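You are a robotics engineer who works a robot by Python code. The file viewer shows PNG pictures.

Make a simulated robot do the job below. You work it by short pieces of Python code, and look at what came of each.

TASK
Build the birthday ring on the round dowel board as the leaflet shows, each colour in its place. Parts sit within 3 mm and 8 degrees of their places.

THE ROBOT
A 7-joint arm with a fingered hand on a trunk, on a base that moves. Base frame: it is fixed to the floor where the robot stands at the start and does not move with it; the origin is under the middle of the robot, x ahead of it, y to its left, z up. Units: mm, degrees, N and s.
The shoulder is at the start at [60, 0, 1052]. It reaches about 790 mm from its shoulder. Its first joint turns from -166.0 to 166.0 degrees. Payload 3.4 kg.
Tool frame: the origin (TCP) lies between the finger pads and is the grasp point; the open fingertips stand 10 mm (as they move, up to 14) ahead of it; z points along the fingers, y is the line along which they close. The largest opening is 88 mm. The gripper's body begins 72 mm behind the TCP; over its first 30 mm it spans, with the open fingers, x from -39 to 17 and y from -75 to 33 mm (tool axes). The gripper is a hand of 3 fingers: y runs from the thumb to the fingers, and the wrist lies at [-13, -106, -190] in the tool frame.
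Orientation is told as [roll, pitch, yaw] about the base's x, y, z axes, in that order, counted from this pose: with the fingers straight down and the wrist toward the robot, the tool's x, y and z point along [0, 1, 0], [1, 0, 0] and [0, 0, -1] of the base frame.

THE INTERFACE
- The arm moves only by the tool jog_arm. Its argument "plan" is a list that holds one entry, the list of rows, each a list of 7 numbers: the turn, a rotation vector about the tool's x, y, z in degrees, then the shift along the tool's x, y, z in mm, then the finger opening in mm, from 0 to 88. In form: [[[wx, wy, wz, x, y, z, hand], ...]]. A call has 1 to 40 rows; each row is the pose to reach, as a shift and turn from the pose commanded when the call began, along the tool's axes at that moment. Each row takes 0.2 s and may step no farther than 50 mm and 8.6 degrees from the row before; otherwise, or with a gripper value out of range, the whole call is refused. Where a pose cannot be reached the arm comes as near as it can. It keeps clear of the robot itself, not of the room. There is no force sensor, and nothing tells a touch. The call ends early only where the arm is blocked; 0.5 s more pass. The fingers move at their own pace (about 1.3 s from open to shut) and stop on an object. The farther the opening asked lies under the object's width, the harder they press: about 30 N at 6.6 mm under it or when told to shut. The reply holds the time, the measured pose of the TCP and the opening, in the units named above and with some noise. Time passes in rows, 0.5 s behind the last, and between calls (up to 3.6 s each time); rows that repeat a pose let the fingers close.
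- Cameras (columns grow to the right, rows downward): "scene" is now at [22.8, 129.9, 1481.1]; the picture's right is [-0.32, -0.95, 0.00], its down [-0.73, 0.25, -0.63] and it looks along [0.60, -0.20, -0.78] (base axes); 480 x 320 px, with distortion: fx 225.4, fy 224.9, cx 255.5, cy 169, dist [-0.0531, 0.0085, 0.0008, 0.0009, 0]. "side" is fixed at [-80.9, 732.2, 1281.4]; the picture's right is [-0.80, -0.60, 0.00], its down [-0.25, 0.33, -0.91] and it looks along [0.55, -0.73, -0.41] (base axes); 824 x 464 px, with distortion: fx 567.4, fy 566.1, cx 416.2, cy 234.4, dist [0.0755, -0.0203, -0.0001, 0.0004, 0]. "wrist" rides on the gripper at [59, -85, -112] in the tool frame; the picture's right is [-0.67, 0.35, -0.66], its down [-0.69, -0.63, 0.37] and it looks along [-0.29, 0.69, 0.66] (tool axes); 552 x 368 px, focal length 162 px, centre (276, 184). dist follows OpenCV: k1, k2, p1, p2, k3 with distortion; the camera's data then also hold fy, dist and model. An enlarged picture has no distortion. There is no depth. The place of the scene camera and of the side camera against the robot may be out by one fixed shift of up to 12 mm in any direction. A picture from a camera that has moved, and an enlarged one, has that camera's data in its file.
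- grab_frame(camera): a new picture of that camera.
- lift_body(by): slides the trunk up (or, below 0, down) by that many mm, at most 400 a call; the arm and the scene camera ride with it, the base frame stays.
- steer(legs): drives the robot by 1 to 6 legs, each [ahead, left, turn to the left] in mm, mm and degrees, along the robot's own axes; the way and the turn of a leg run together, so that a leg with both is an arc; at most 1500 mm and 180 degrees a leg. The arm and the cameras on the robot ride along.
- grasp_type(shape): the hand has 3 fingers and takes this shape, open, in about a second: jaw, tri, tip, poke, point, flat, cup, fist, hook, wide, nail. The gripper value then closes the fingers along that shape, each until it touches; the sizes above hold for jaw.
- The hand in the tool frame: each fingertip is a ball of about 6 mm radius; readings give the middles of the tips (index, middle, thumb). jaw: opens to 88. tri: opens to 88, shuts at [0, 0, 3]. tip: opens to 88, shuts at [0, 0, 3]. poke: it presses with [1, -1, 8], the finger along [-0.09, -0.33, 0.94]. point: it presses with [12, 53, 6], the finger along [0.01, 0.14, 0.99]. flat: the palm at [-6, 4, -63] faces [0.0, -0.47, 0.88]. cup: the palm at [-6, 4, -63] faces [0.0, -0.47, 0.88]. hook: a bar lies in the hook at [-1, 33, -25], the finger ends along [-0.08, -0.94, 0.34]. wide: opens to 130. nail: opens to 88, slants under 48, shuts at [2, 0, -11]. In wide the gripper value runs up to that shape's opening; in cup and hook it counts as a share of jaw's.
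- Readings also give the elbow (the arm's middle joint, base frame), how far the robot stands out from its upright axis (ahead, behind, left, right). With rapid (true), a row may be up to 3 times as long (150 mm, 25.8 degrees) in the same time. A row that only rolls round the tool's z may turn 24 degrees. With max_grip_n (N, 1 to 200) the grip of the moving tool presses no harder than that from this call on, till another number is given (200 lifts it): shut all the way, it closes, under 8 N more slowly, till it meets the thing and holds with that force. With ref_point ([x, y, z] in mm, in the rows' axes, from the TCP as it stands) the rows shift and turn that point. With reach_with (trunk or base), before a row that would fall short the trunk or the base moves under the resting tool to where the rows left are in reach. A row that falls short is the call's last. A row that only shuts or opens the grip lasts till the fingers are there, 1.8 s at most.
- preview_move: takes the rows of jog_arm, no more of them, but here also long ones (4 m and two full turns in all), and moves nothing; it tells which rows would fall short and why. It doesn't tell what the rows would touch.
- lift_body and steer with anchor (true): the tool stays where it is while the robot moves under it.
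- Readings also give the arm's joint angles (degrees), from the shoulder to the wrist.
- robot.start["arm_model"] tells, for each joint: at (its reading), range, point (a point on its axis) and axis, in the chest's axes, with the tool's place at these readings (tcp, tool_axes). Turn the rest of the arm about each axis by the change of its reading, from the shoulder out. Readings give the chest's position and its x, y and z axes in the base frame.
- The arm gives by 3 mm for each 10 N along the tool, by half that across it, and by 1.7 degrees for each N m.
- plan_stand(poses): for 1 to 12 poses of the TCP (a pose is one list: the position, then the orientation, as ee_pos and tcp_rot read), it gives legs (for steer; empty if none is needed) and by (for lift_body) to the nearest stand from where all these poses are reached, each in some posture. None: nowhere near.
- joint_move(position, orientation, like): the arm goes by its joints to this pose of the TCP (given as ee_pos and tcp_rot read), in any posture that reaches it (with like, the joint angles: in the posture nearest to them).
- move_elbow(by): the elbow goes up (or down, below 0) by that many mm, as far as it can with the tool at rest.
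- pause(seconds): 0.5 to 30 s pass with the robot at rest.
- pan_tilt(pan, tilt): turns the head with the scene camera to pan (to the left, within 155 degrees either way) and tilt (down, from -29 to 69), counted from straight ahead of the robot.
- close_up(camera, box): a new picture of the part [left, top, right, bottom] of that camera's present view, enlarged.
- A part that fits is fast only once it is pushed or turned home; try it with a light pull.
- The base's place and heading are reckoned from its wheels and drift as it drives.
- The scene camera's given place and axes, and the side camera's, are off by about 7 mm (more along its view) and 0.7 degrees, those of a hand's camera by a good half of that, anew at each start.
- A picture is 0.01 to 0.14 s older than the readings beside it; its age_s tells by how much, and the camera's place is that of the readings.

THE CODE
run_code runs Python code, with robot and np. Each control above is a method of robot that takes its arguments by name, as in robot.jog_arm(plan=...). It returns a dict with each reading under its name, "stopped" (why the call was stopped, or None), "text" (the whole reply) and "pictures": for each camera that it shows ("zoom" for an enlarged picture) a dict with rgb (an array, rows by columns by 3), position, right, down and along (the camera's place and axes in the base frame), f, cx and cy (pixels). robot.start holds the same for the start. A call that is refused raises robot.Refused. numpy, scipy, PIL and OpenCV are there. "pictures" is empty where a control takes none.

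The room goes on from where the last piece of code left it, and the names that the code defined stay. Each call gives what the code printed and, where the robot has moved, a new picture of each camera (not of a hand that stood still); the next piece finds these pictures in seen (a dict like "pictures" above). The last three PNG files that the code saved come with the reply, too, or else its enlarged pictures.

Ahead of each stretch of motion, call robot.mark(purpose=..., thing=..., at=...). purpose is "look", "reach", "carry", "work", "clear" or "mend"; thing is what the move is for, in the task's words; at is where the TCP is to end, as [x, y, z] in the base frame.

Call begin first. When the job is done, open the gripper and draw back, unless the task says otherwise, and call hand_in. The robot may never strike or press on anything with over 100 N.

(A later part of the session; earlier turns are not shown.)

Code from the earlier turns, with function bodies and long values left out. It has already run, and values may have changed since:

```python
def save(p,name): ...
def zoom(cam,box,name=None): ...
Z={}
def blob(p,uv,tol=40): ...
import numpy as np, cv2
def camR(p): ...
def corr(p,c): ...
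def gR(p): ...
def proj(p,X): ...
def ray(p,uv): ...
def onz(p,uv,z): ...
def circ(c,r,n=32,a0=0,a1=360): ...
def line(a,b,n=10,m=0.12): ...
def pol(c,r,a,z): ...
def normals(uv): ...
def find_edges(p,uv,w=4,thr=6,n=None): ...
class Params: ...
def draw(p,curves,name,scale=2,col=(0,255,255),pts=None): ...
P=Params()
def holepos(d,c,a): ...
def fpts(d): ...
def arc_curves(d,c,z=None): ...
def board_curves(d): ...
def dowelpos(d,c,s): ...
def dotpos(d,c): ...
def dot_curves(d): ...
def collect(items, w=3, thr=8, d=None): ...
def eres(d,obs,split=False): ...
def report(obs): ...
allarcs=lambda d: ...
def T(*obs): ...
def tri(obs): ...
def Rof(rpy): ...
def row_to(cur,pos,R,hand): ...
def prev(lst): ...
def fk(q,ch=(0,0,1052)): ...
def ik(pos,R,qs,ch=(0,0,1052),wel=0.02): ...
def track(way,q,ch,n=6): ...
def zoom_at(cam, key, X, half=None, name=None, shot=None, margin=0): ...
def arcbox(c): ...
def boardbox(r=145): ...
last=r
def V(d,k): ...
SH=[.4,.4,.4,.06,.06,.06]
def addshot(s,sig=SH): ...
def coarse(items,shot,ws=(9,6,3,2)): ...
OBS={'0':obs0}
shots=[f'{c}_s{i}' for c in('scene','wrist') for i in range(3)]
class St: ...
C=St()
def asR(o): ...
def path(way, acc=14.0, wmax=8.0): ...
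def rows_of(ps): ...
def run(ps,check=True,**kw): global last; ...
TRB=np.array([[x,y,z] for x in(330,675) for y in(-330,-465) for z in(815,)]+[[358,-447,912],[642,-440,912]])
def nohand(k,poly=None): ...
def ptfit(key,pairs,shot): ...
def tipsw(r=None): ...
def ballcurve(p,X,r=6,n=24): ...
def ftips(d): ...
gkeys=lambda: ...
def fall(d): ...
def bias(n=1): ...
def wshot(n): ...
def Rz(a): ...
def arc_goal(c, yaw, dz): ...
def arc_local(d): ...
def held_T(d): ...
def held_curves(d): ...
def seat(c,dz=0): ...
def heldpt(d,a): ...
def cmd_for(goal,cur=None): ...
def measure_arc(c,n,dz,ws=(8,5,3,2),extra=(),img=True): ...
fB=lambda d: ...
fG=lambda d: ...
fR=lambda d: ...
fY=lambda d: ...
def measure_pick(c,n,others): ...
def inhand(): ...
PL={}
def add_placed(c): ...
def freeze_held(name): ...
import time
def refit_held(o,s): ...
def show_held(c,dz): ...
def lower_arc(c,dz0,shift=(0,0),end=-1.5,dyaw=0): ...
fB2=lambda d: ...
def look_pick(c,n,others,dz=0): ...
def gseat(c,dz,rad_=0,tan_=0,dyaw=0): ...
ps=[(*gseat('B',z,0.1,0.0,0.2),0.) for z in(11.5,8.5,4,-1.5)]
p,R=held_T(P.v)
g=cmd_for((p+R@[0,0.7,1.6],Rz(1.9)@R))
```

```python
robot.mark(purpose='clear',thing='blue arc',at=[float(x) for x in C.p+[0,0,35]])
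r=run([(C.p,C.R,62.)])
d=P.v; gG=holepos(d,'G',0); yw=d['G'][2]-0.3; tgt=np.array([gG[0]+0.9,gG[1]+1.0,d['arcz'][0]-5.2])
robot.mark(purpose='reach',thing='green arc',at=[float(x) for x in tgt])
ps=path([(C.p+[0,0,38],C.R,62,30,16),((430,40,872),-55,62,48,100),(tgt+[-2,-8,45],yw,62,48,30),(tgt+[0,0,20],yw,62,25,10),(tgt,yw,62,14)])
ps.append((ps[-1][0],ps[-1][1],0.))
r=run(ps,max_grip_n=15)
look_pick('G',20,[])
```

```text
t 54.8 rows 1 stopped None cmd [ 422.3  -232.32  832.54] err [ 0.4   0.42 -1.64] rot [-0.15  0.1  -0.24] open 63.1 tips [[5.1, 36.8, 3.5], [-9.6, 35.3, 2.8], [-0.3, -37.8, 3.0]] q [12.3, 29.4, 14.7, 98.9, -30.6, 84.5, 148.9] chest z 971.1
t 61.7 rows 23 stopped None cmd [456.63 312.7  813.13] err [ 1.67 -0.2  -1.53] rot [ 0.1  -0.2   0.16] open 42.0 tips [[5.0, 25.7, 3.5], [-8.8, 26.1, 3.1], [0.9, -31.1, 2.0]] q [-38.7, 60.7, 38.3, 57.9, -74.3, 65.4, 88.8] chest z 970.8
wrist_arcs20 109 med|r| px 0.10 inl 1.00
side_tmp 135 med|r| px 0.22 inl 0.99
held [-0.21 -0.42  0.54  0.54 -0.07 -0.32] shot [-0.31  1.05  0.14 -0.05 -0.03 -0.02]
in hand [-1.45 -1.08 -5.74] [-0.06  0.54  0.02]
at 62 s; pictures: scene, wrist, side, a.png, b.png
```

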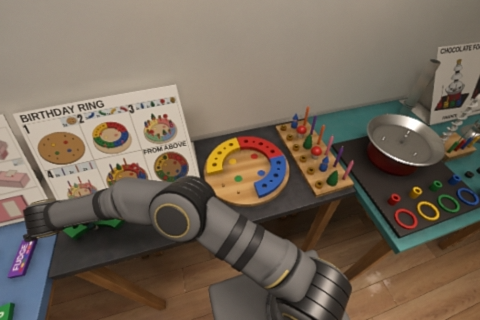

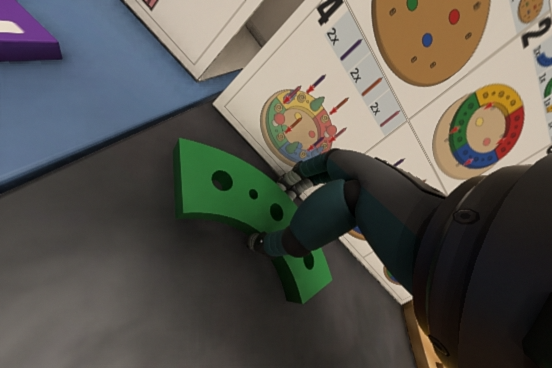

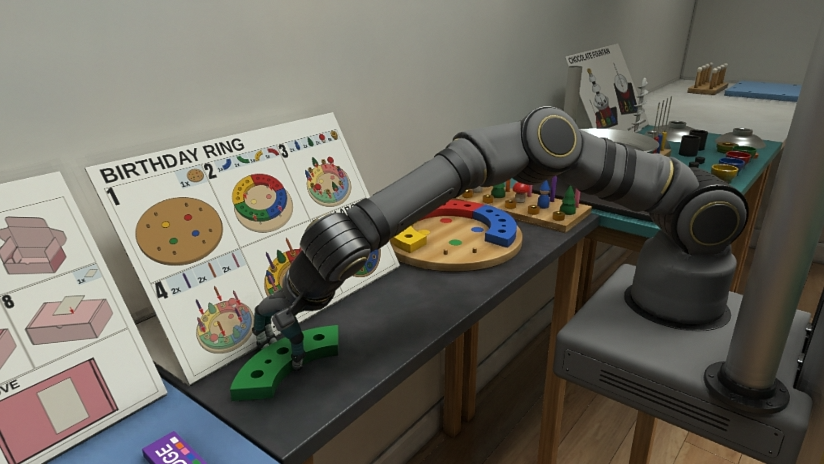

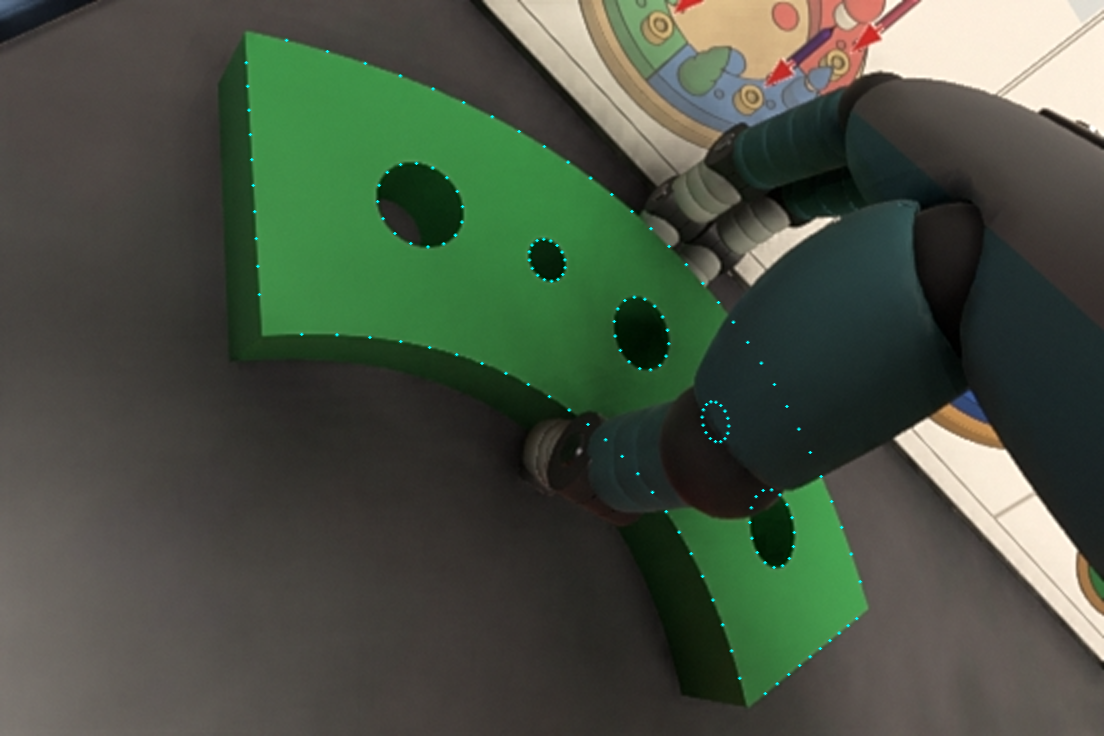

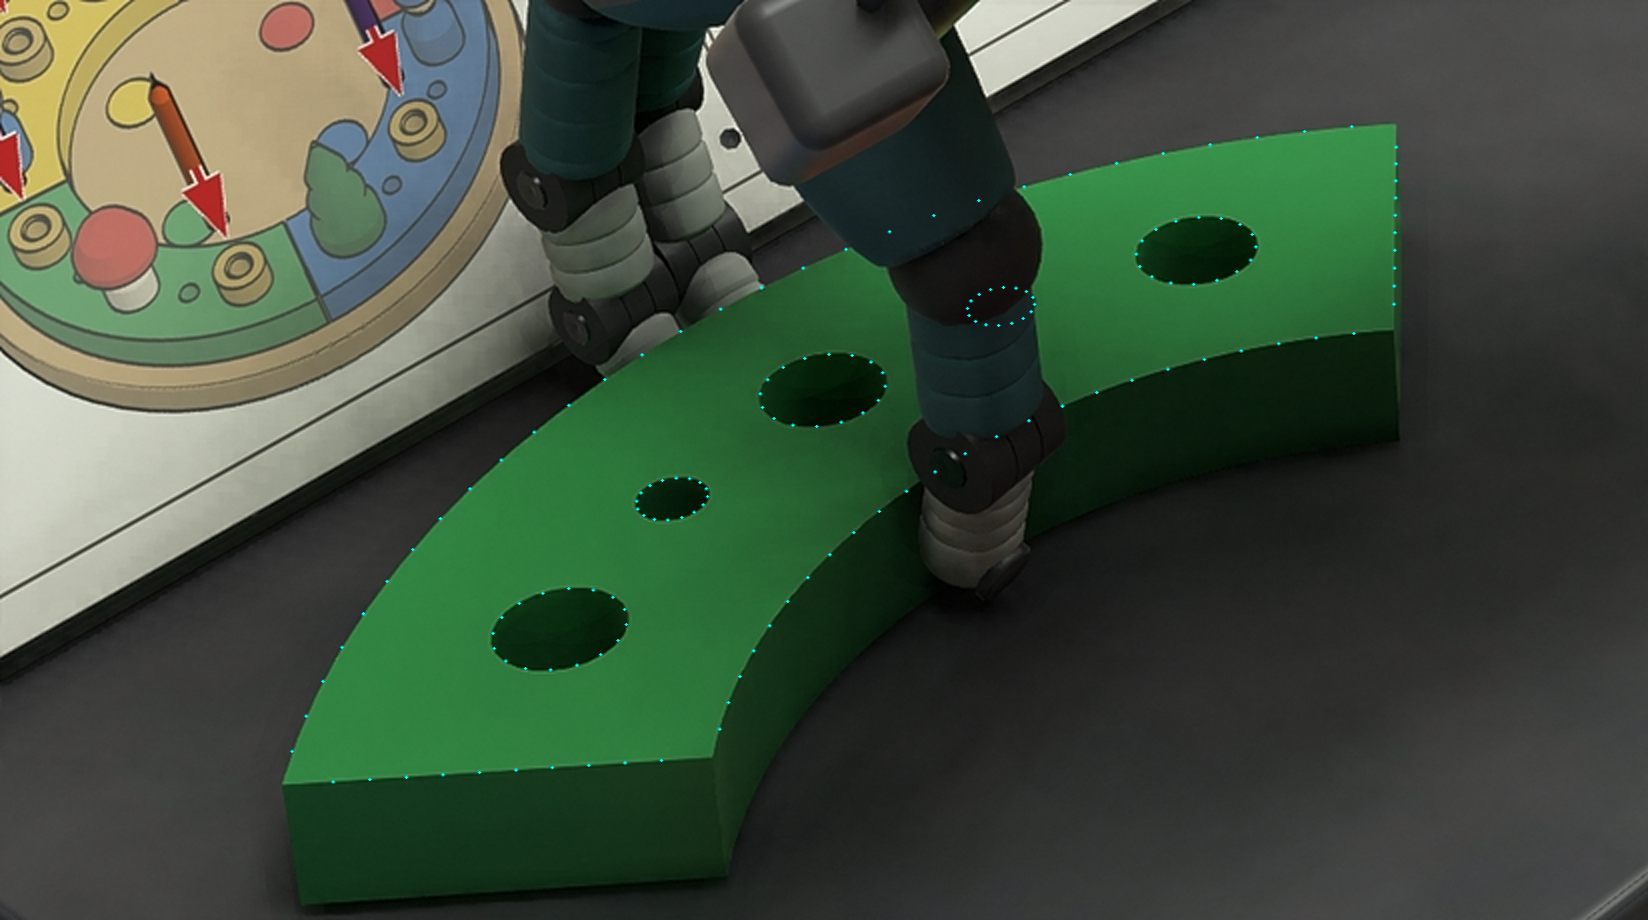

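```python
add_placed('B'); P.v['pB']=np.array([.17,-.38,-.45])
zoom_at('scene','scene_b20',boardbox(),margin=4,shot='scene_s20'); zoom_at('scene','scene_tray20',TRB,shot='scene_s20',margin=2); zoom_at('side','side_b20',boardbox(),margin=6); addshot('scene_s20')
its=[('scene_b20',PL[c],.6) for c in 'YRB']+[('side_b20',PL['B'],.6),('scene_b20',dot_curves,.6)]
for w in(4,2):
    o=collect(its,w); P.solve(['pB','scene_s20'],lambda d:eres(d,o),loss='cauchy')
report(o); print(P.v['pB'],P.v['scene_s20']); OBS['s20']=o; shots.append('scene_s20')
g=cmd_for((seat('G',25)[0]+seat('G')[1]@[2.5,0,0],seat('G')[1])); print(g[0])
ps=path([(C.p+[-3,0,52],C.R,0,22,18),((405,120,872),62,0,45,90),(g[0]+[0,0,9],g[1],0,45,8),(g[0],g[1],0,12)],acc=11)
print(len(ps),robot.preview_move(plan=[rows_of(ps)])['text'])
robot.mark(purpose='carry',thing='green arc',at=[float(x) for x in g[0]-[0,0,25]])
r=run(ps)
o=measure_arc('G',21,25,extra=[PL['B']],ws=(14,10,7,4,2)); inhand(); show_held('G',25)
```

```text
scene_b20 153 med|r| px 0.08 inl 0.99
scene_b20 146 med|r| px 0.14 inl 0.97
scene_b20 151 med|r| px 0.09 inl 0.99
side_b20 151 med|r| px 0.10 inl 1.00
scene_b20 96 med|r| px 0.08 inl 1.00
[ 0.33 -0.59 -0.2 ] [ 0.09 -0.1   0.04  0.01 -0.   -0.01]
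[422.02 -81.96 857.42]
21 every row is in reach
fingertips at the last pose, as now bent (base frame): [[400.0, -67.0, 854.0], [410.0, -57.0, 854.0], [443.0, -105.0, 855.0]]
t 66.4 rows 21 stopped None cmd [422.02 -81.96 857.42] err [-0.82 -0.64 -0.72] rot [-0.13 -0.07 -0.28] open 41.3 tips [[4.6, 25.9, 4.3], [-8.5, 25.3, 3.2], [-0.1, -30.9, 2.5]] q [52.9, 81.5, 95.9, 94.3, -44.1, 94.6, -88.3] chest z 970.8
wrist_h21 51 med|r| px 0.22 inl 1.00
wrist_h21 62 med|r| px 0.29 inl 0.97
wrist_h21b 107 med|r| px 0.14 inl 1.00
side_h21 131 med|r| px 0.12 inl 0.98
wrist_h21b 24 med|r| px 0.20 inl 1.00
held [-1.48 -0.64  0.71 -0.84  0.15  0.42] local [0.57 1.51 0.71] [0.69 0.5  0.42] shot [-0.47 -0.59 -0.68 -0.01  0.06  0.01]
in hand [ 0.06 -3.   -6.47] [ 0.44  1.23 -0.4 ]
off seat (radial,tang,up) [0.57 1.51 0.71] turn [0.69 0.5  0.42]
at 66 s; pictures: scene, wrist, side, a.png, b.png
```

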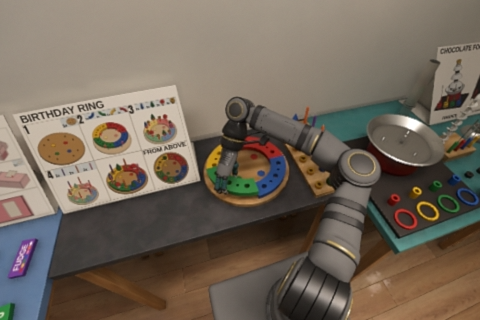

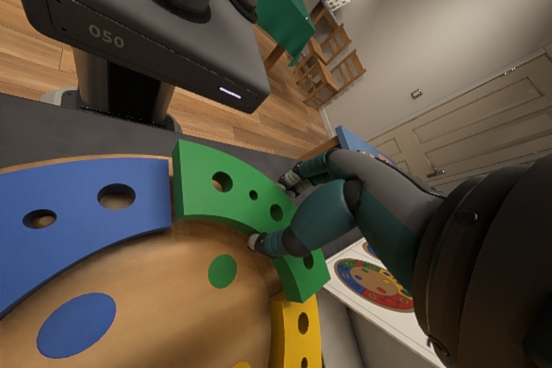

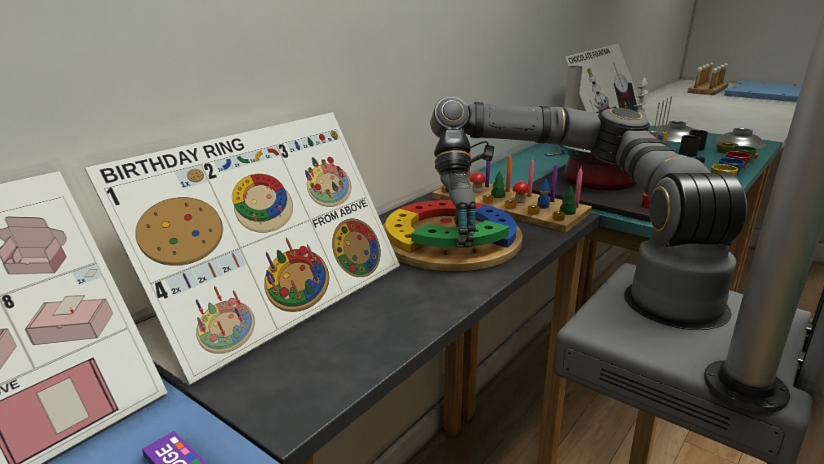

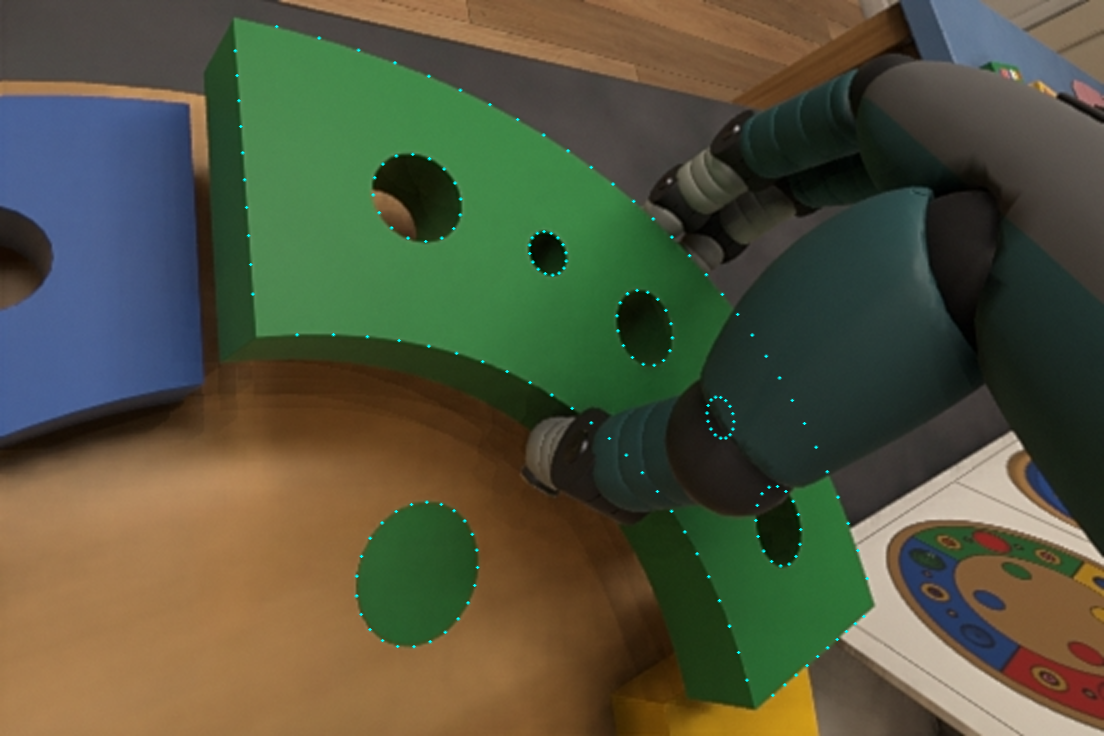

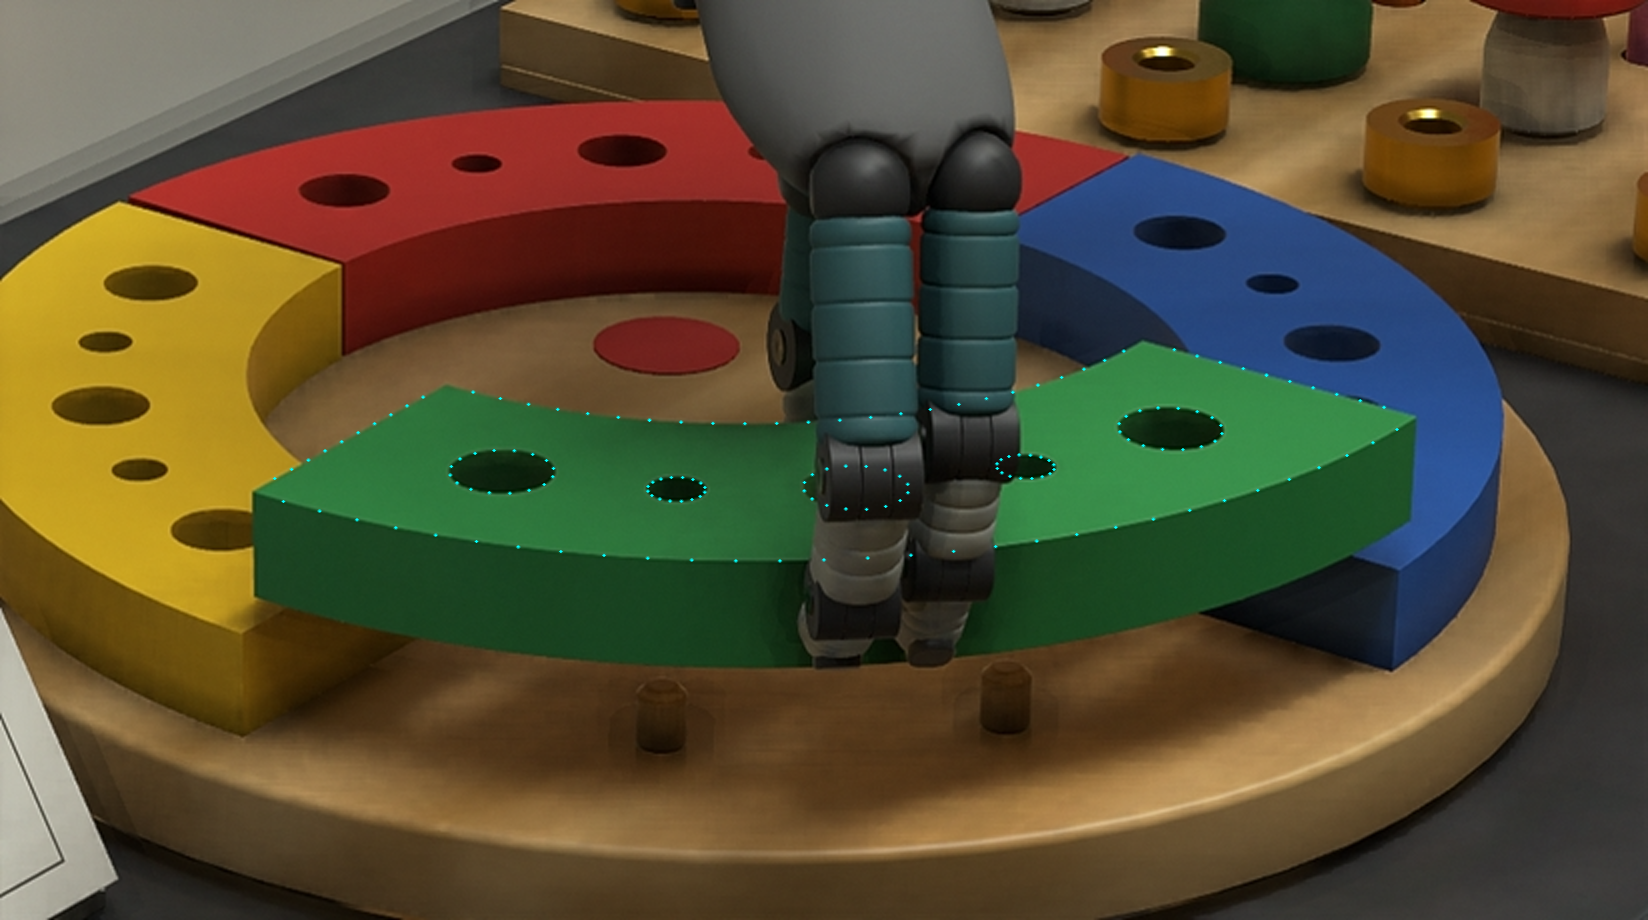

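```python
print(last['elbow'])
ps=[(*gseat('G',24.5,2.2,0.3),0.),(*gseat('G',21,2.8,0.2),0.),(*gseat('G',16.5,2.8,0.2),0.),(*gseat('G',13.5,1.8,0.2),0.)]
r=run(ps); print(r['elbow'])
o=measure_arc('G',22,13.5,extra=[PL['B']],ws=(12,8,5,3,2)); inhand(); show_held('G',13.5)
```

```text
[254.3, -333.3, 1017.1]
t 68.0 rows 4 stopped None cmd [422.14 -80.06 845.24] err [ 1.06 -3.04 -0.14] rot [-0.33 -0.15  0.14] open 41.1 tips [[4.6, 25.9, 4.3], [-8.5, 25.3, 3.2], [-0.1, -30.9, 2.5]] q [53.3, 82.5, 94.8, 95.1, -44.9, 93.0, -89.1] chest z 970.8
[250.1, -336.0, 1009.1]
wrist_h22 37 med|r| px 0.19 inl 1.00
wrist_h22 50 med|r| px 0.25 inl 1.00
wrist_h22b 108 med|r| px 0.11 inl 1.00
side_h22 133 med|r| px 0.13 inl 0.98
wrist_h22b 21 med|r| px 0.17 inl 1.00
held [-1.76  1.07  0.35 -0.45 -0.08 -0.16] local [1.99 0.52 0.35] [ 0.25  0.38 -0.16] shot [-1.04  0.25 -0.31  0.05 -0.06 -0.05]
in hand [ 0.37 -2.81 -6.82] [ 0.82  1.48 -0.25]
off seat (radial,tang,up) [1.99 0.52 0.35] turn [ 0.25  0.38 -0.16]
at 68 s; pictures: scene, wrist, side, a.png, b.png
```

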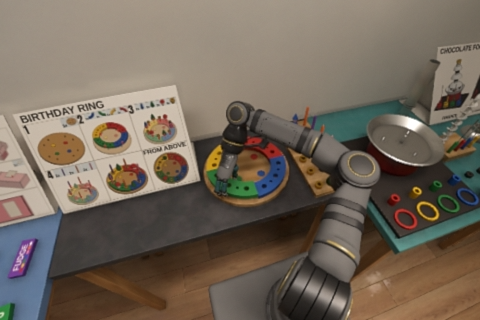

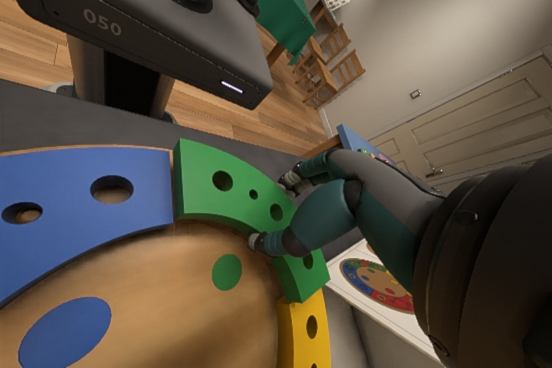

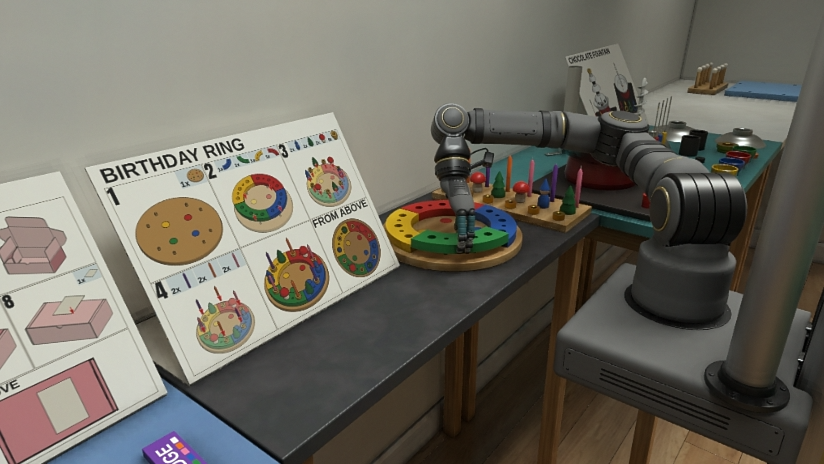

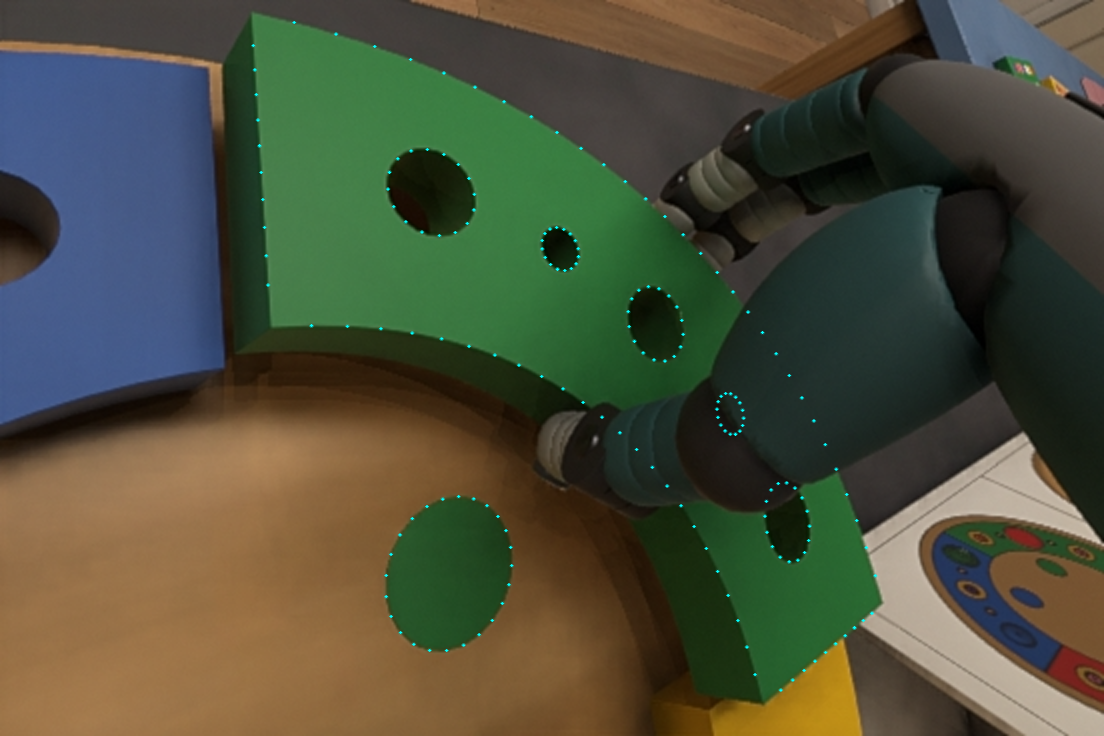

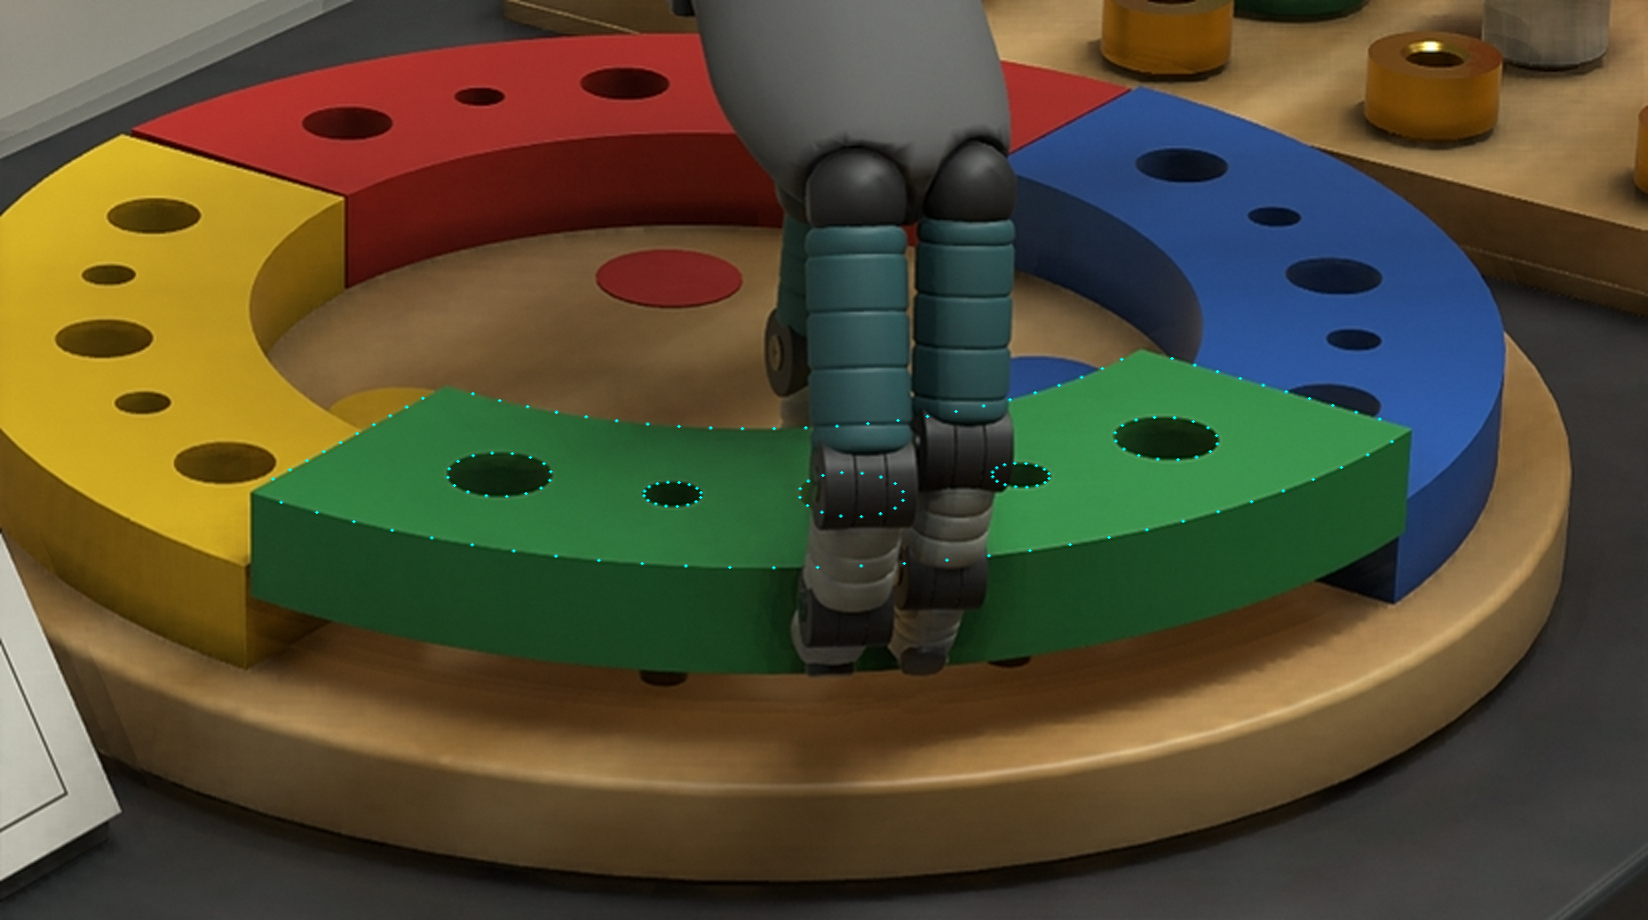

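```python
ps=[(*gseat('G',z,rr,0.1,0.1),0.) for z,rr in((12.3,.3),(9,.1),(4,.1),(-1.2,.1))]
r=run(ps); print(r['elbow'])
o=measure_arc('G',23,0,extra=[PL['B']]); show_held('G',0)
```

```text
t 69.3 rows 4 stopped None cmd [423.74 -81.08 830.21] err [-1.74  0.48  0.49] rot [-0.29 -0.03 -0.12] open 41.0 tips [[4.2, 24.5, 3.3], [-7.9, 25.3, 3.1], [1.2, -31.6, 2.1]] q [53.2, 83.8, 93.1, 94.9, -45.8, 92.0, -90.4] chest z 970.9
[252.6, -337.0, 1005.8]
wrist_h23 31 med|r| px 0.17 inl 1.00
wrist_h23 48 med|r| px 0.26 inl 0.90
wrist_h23b 108 med|r| px 0.12 inl 0.94
side_h23 130 med|r| px 0.18 inl 0.92
wrist_h23b 17 med|r| px 0.22 inl 1.00
held [ 0.01  0.05  0.06  0.07  0.04 -1.44] local [ 0.03 -0.05  0.06] [-0.02 -0.08 -1.44] shot [-0.65 -1.29  0.    0.14 -0.04 -0.04]
off seat (radial,tang,up) [ 0.03 -0.05  0.06] turn [-0.02 -0.08 -1.44]
at 69 s; pictures: scene, wrist, side, a.png, b.png
```

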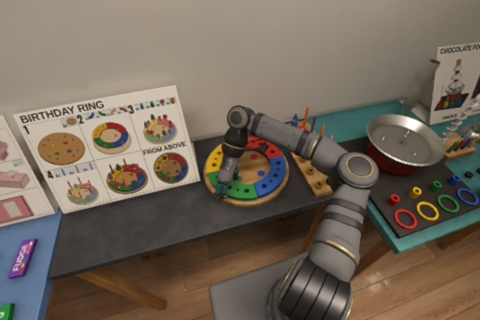

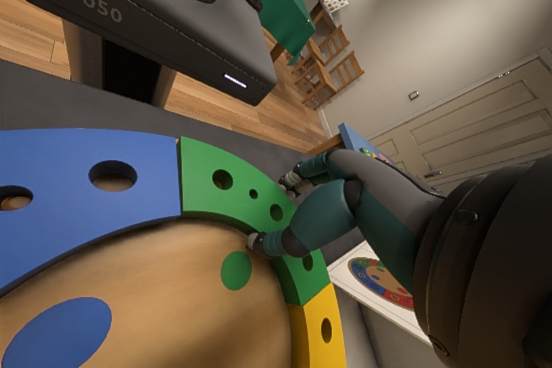

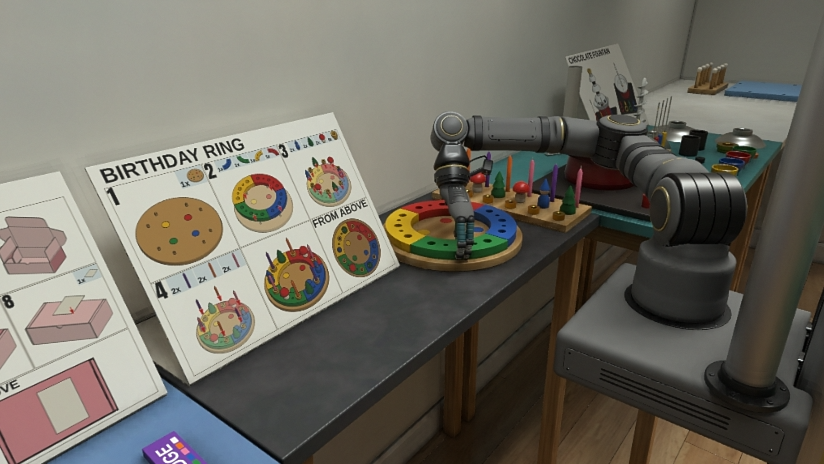

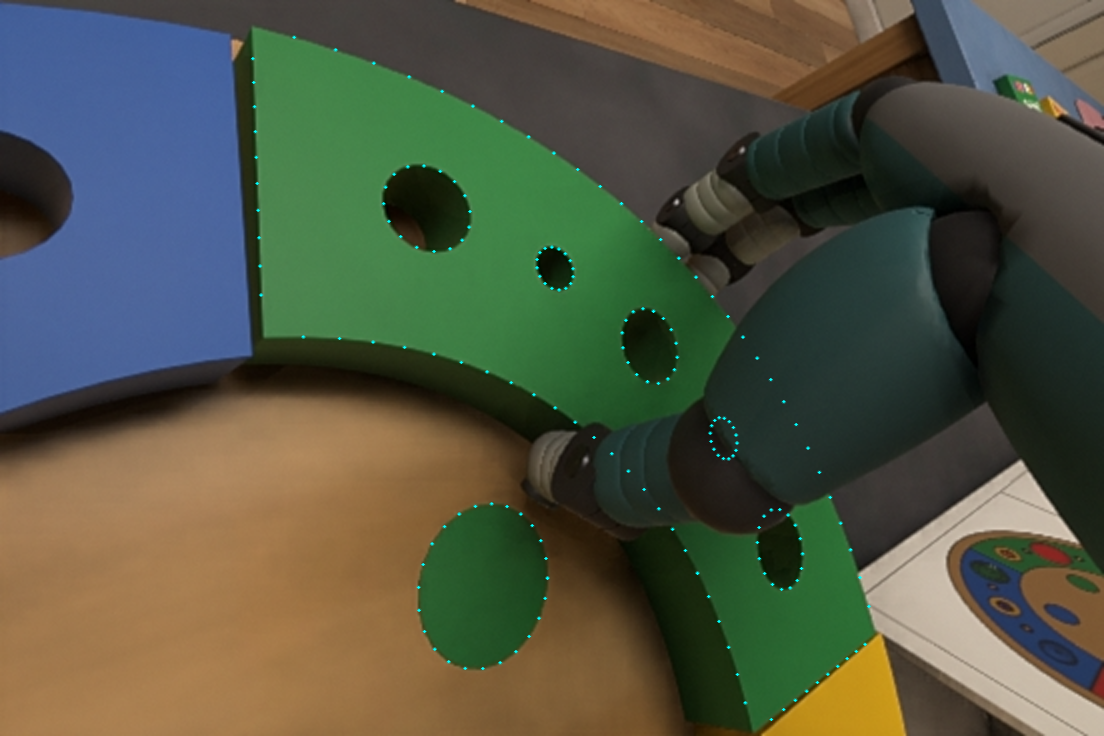

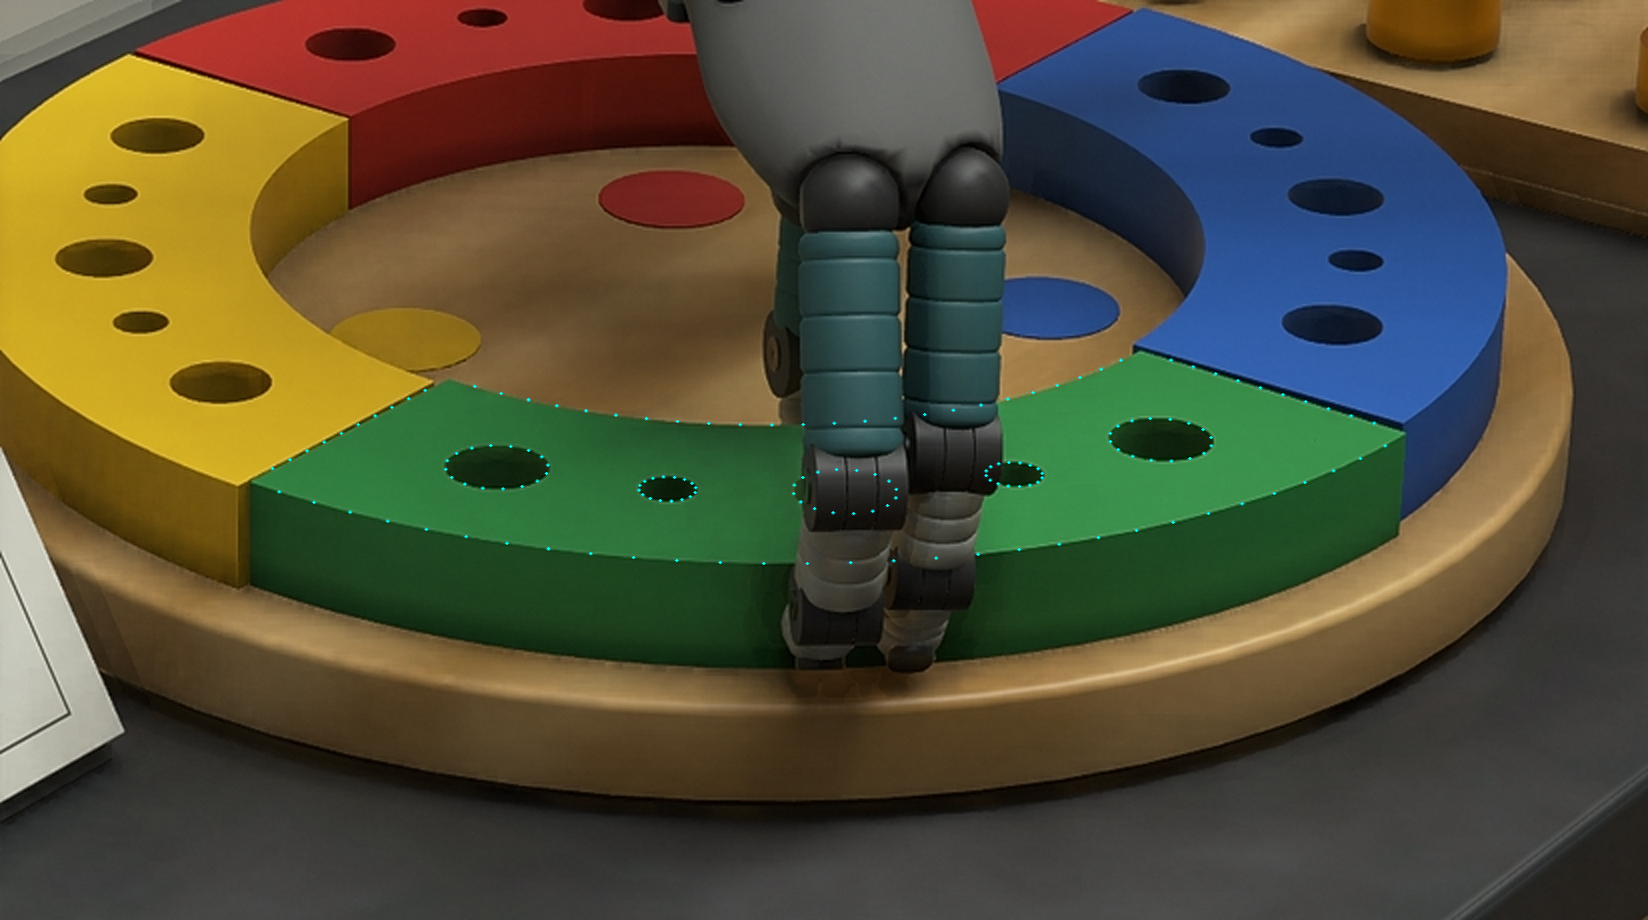

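```python
OBS['w22']=collect([('wrist_h22',dot_curves,.6,nohand('wrist_h22')),('wrist_h22',PL['B'],.6)],2); shots.append('wrist_s22')
OBS['w21']=collect([('wrist_h21',dot_curves,.6,nohand('wrist_h21')),('wrist_h21',PL['B'],.6),('wrist_h21',PL['Y'],.6,nohand('wrist_h21'))],2); shots.append('wrist_s21')
for s in shots:
    if 'wrist' in s: P.prior[s]=(np.zeros(6),np.array([.6,.6,.6,.06,.06,.06]))
SH[:3]=[.6,.6,.6]
allobs=sum(OBS.values(),[])
t0=time.time(); P.solve(gkeys(),fall,loss='cauchy',nfev=6); print(time.time()-t0)
for k in ['side','wrist','board','arcz','thick','pY','pR','pB','hand3']+[s for s in shots if 'wrist' in s]: print(k,P.v[k],P.sd[k])
d=P.v
for n,a,b in [('h0',(110,212),(127,79)),('h5',(622,336),(251,247)),('c0',(211,27),(205,17)),('c5',(722,122),(357,177)),('gn',(162,96),(167,38)),('tree',(675,211),(305,207)),('corner',(657,394),(244,279)),('corner2',(770,306),(350,246)),('corner3',(42,239),(101,76))]:
    print(n,T(('side_tray',a),('scene_tray',b)))
draw(V(d,'scene_tray20'),[],'a.png');draw(V(d,'wrist_tray12'),[],'b.png');draw(V(d,'side_tray3'),[],'c.png');
```

```text
9.302310705184937
side [11.59 -7.93 13.07  0.06 -0.51 -0.11] [0.86 0.62 0.57 0.01 0.05 0.02]
wrist [-2.14  0.57  1.48 -0.73  0.51 -0.3 ] [0.48 0.34 0.5  0.04 0.03 0.04]
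board [ 498.6  -158.62  820.39   44.17] [0.23 0.23 0.66 0.05]
arcz [818.52] [0.66]
thick [17.94] [0.04]
pY [-0.24  0.39  0.68] [0.06 0.05 0.04]
pR [ 0.01  0.19 -0.75] [0.06 0.07 0.06]
pB [ 0.3  -0.47 -0.22] [0.06 0.05 0.04]
hand3 [ 0.38 -0.01  0.08] [0.38 0.39 0.49]
wrist_s0 [ 0.53 -0.1   0.03  0.    0.02 -0.04] [0.42 0.47 0.41 0.04 0.04 0.04]
wrist_s1 [ 0.13 -0.11 -0.39 -0.   -0.01  0.03] [0.39 0.4  0.42 0.04 0.04 0.03]
wrist_s2 [ 0.32 -0.33 -0.11  0.02  0.02 -0.02] [0.44 0.4  0.47 0.05 0.05 0.05]
wrist_s3 [-0.43 -0.6  -0.06 -0.02 -0.05 -0.09] [0.26 0.29 0.26 0.03 0.04 0.03]
wrist_s5 [ 0.04  0.47 -0.25  0.02 -0.01  0.05] [0.27 0.32 0.27 0.05 0.05 0.04]
wrist_s9 [-0.42  0.04 -0.12 -0.   -0.01  0.01] [0.29 0.31 0.28 0.05 0.05 0.04]
wrist_s8 [-0.07  0.13  0.37 -0.01 -0.02 -0.03] [0.32 0.37 0.36 0.05 0.05 0.03]
wrist_s12 [ 0.4   0.68  0.8  -0.01  0.04  0.01] [0.32 0.35 0.32 0.05 0.05 0.05]
wrist_s22 [-0.64  0.34 -0.01  0.01 -0.01  0.  ] [0.3  0.33 0.31 0.05 0.06 0.05]
wrist_s21 [ 0.01 -0.49 -0.2  -0.04  0.05  0.07] [0.3  0.33 0.3  0.05 0.05 0.04]
h0 (array([ 638.63, -348.82,  832.54]), [0.5, 0.5])
h5 (array([ 354.69, -348.89,  832.9 ]), [0.0, 0.0])
c0 (array([ 636.93, -438.57,  911.12]), [0.9, 0.9])
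c5 (array([ 356.52, -446.05,  910.2 ]), [0.1, 0.1])
gn (array([ 640.93, -396.03,  883.99]), [1.2, 1.2])
tree (array([ 356.26, -397.72,  879.63]), [0.6, 0.6])
corner (array([ 327.78, -328.65,  818.26]), [0.7, 0.7])
corner2 (array([ 328.7 , -463.85,  817.95]), [0.4, 0.4])
corner3 (array([ 668.75, -329.6 ,  817.11]), [0.3, 0.3])
at 69 s; pictures: a.png, b.png, c.png
```

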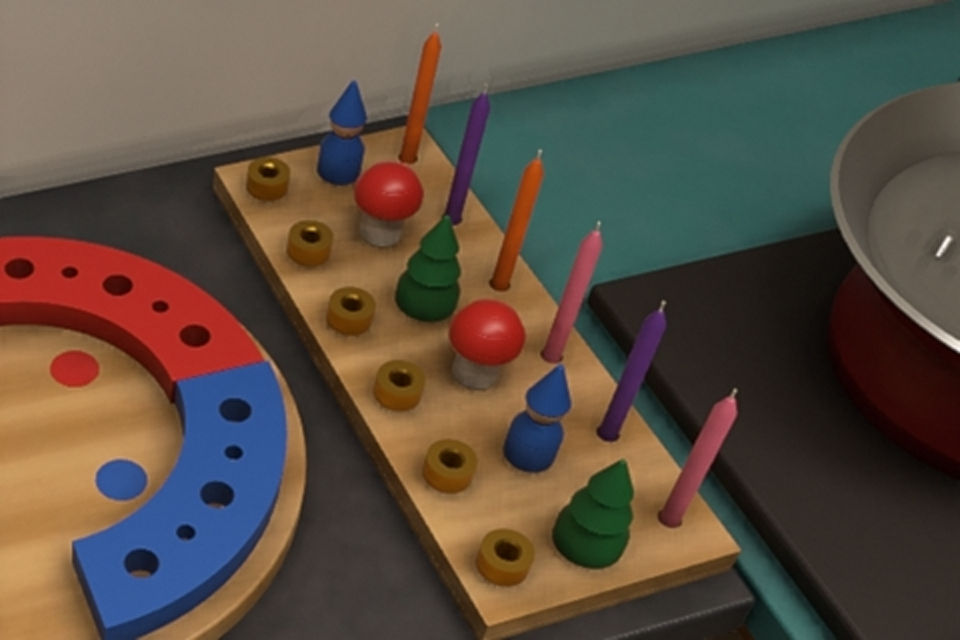

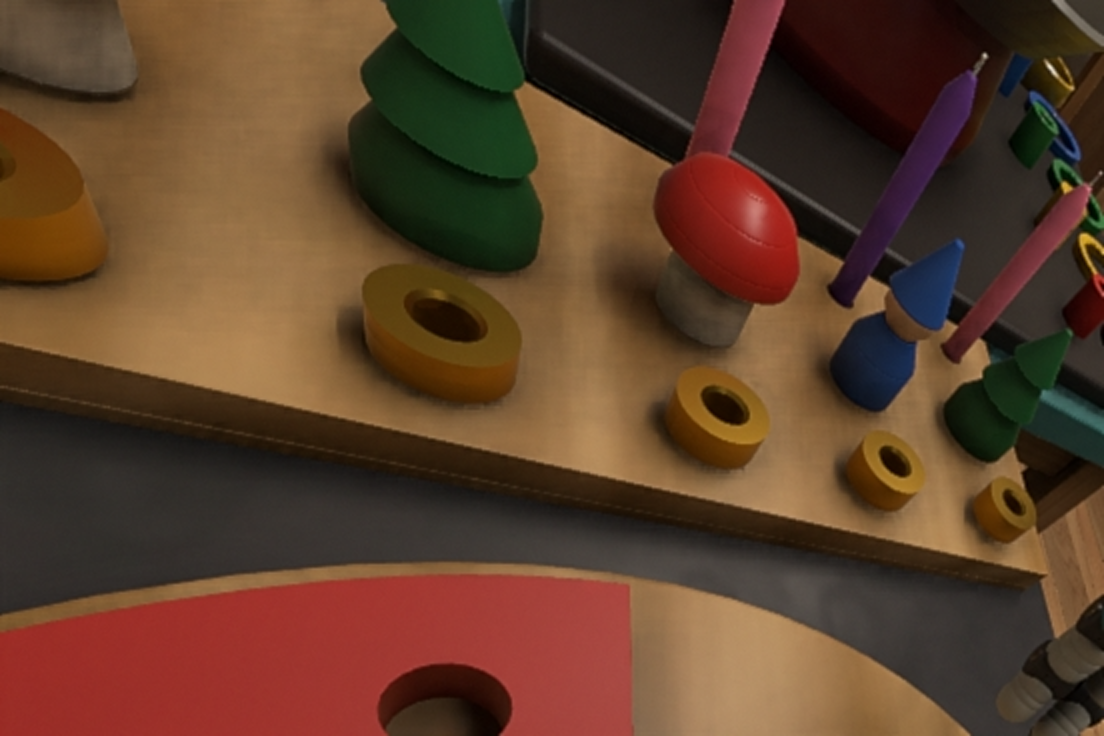

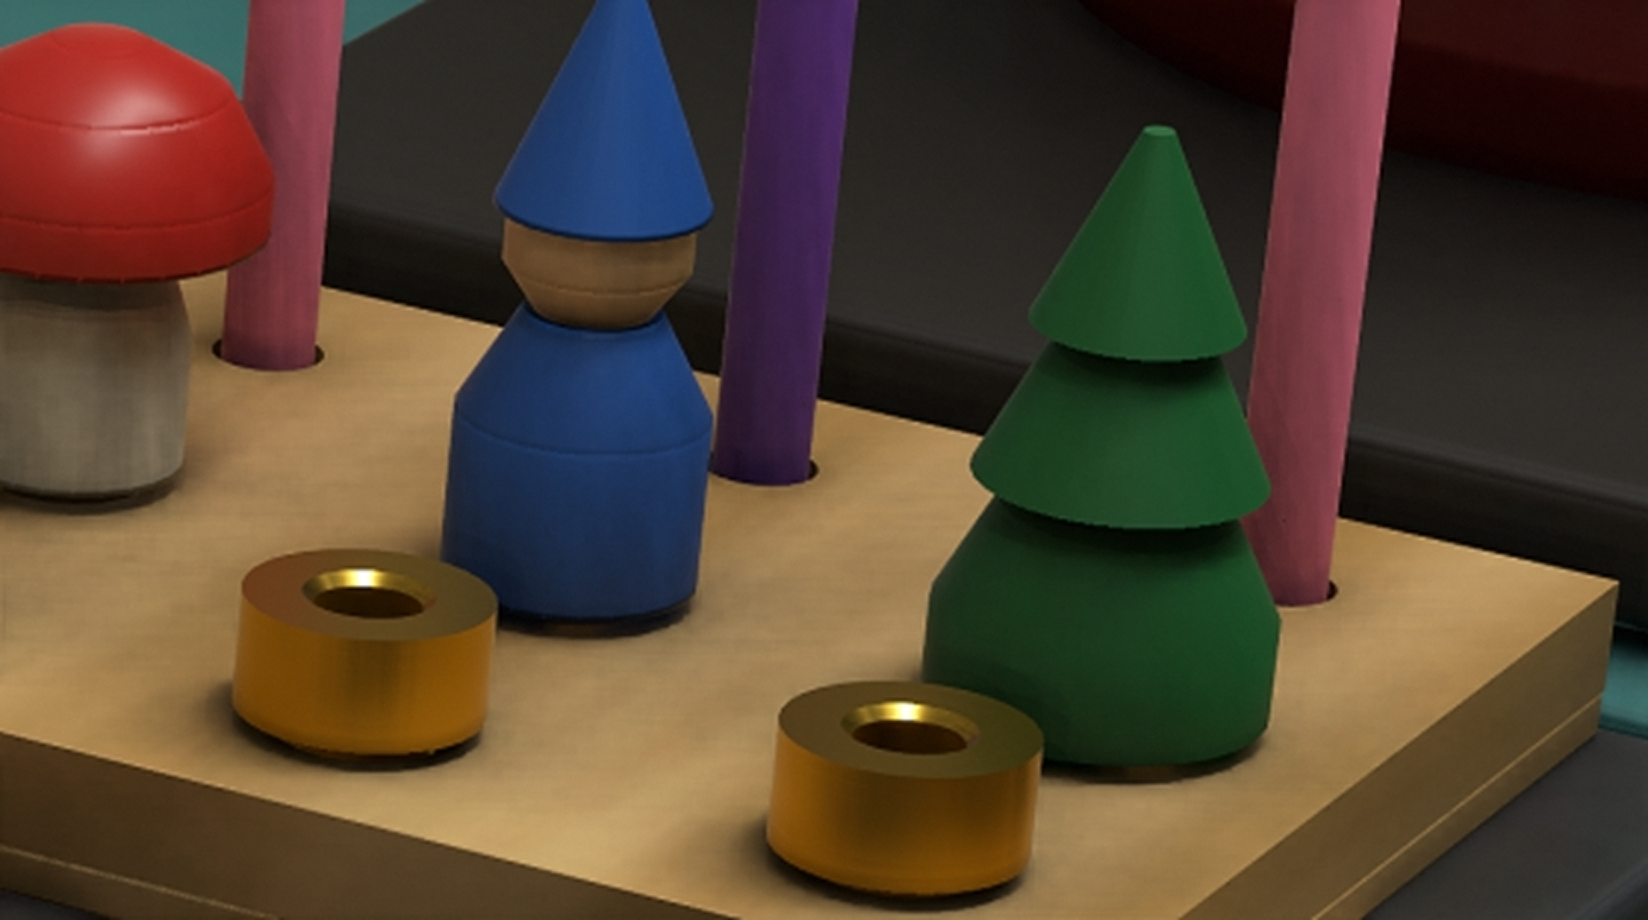

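```python
def rz(k,ax,l,r,sc=2):
    p=V(P.v,k); out=[]
    n=np.array([ax[0],ax[1],0])-p['position']; n[2]=0; n/=np.linalg.norm(n)
    for uv in(l,r):
        o,dd=ray(p,(np.array(uv)+.5)/sc-.5); t=((np.array([ax[0],ax[1],0])-o)@n)/(dd@n); out.append(o+t*dd)
    m=(out[0]+out[1])/2
    return np.array([np.linalg.norm((out[0]-out[1])[:2])/2,m[2],m[0]-ax[0],m[1]-ax[1]])
k='side_tray3'
print('tree');[print(rz(k,(356,-397.5),a,b)) for a,b in [((1143,131),(1175,131)),((1030,316),(1247,328)),((972,464),(1271,485)),((932,585),(1281,622)),((922,675),(1269,718))]]
print('gnome');[print(rz(k,(412.8,-397.3),a,b)) for a,b in [((497,203),(713,213)),((502,258),(694,268)),((528,303),(665,311)),((455,400),(714,418)),((442,555),(699,582))]]
print('holder');[print(rz(k,(354.7,-348.9),a,b)) for a,b in [((778,720),(1044,738)),((842,722),(980,731)),((852,731),(968,738)),((767,825),(1032,848))]]
k='side_tray2'
print('mush');[print(rz(k,(469.6,-397),a,b,1)) for a,b in [((230,162),(246,162)),((197,178),(278,182)),((185,201),(289,206)),((184,210),(288,216)),((201,243),(264,246)),((199,278),(262,281))]]
print('gnome top',rz(k,(412.8,-397.3),(382,148),(392,148),1))
print('candle');[print(rz(k,(356.5,-445),a,b,1)) for a,b in [((597,70),(601,70)),((593,87),(603,87)),((582,106),(609,109)),((561,315),(586,317))]]
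Z['side_tmp']=zoom('side',[505,176,545,203],'a.png')
Z['side_tmp2']=zoom('side',[305,128,345,150],'b.png')
```

```text
tree
[  1.5  879.21  -0.42  -0.17]
[ 10.31 859.41  -0.53  -0.21]
[ 14.31 843.41  -0.56  -0.22]
[ 16.85 829.73  -0.54  -0.21]
[ 16.84 819.79  -0.51  -0.2 ]
gnome
[ 10.63 859.05  -0.5   -0.22]
[  9.47 853.16  -0.35  -0.16]
[  6.77 848.46  -0.6   -0.27]
[ 12.87 837.45  -0.39  -0.17]
[ 12.88 820.1   -0.51  -0.22]
holder
[ 12.45 832.35  -0.38  -0.16]
[  6.46 832.6   -0.38  -0.16]
[  5.43 831.77  -0.37  -0.15]
[ 12.48 821.15  -0.4   -0.16]
mush
[  2.89 866.     0.3    0.15]
[ 14.71 859.04   0.03   0.02]
[ 18.94 849.91  -0.38  -0.19]
[ 18.98 846.18  -0.3   -0.15]
[ 11.53 833.76   0.02   0.01]
[ 11.58 819.89  -0.22  -0.11]
gnome top [  1.74 882.95  -0.43  -0.19]
candle
[  0.68 910.57  -0.17  -0.06]
[  1.7  904.31  -0.51  -0.19]
[  4.67 896.7   -0.5   -0.19]
[  4.42 817.16  -1.57  -0.59]
at 69 s; pictures: a.png, b.png
```

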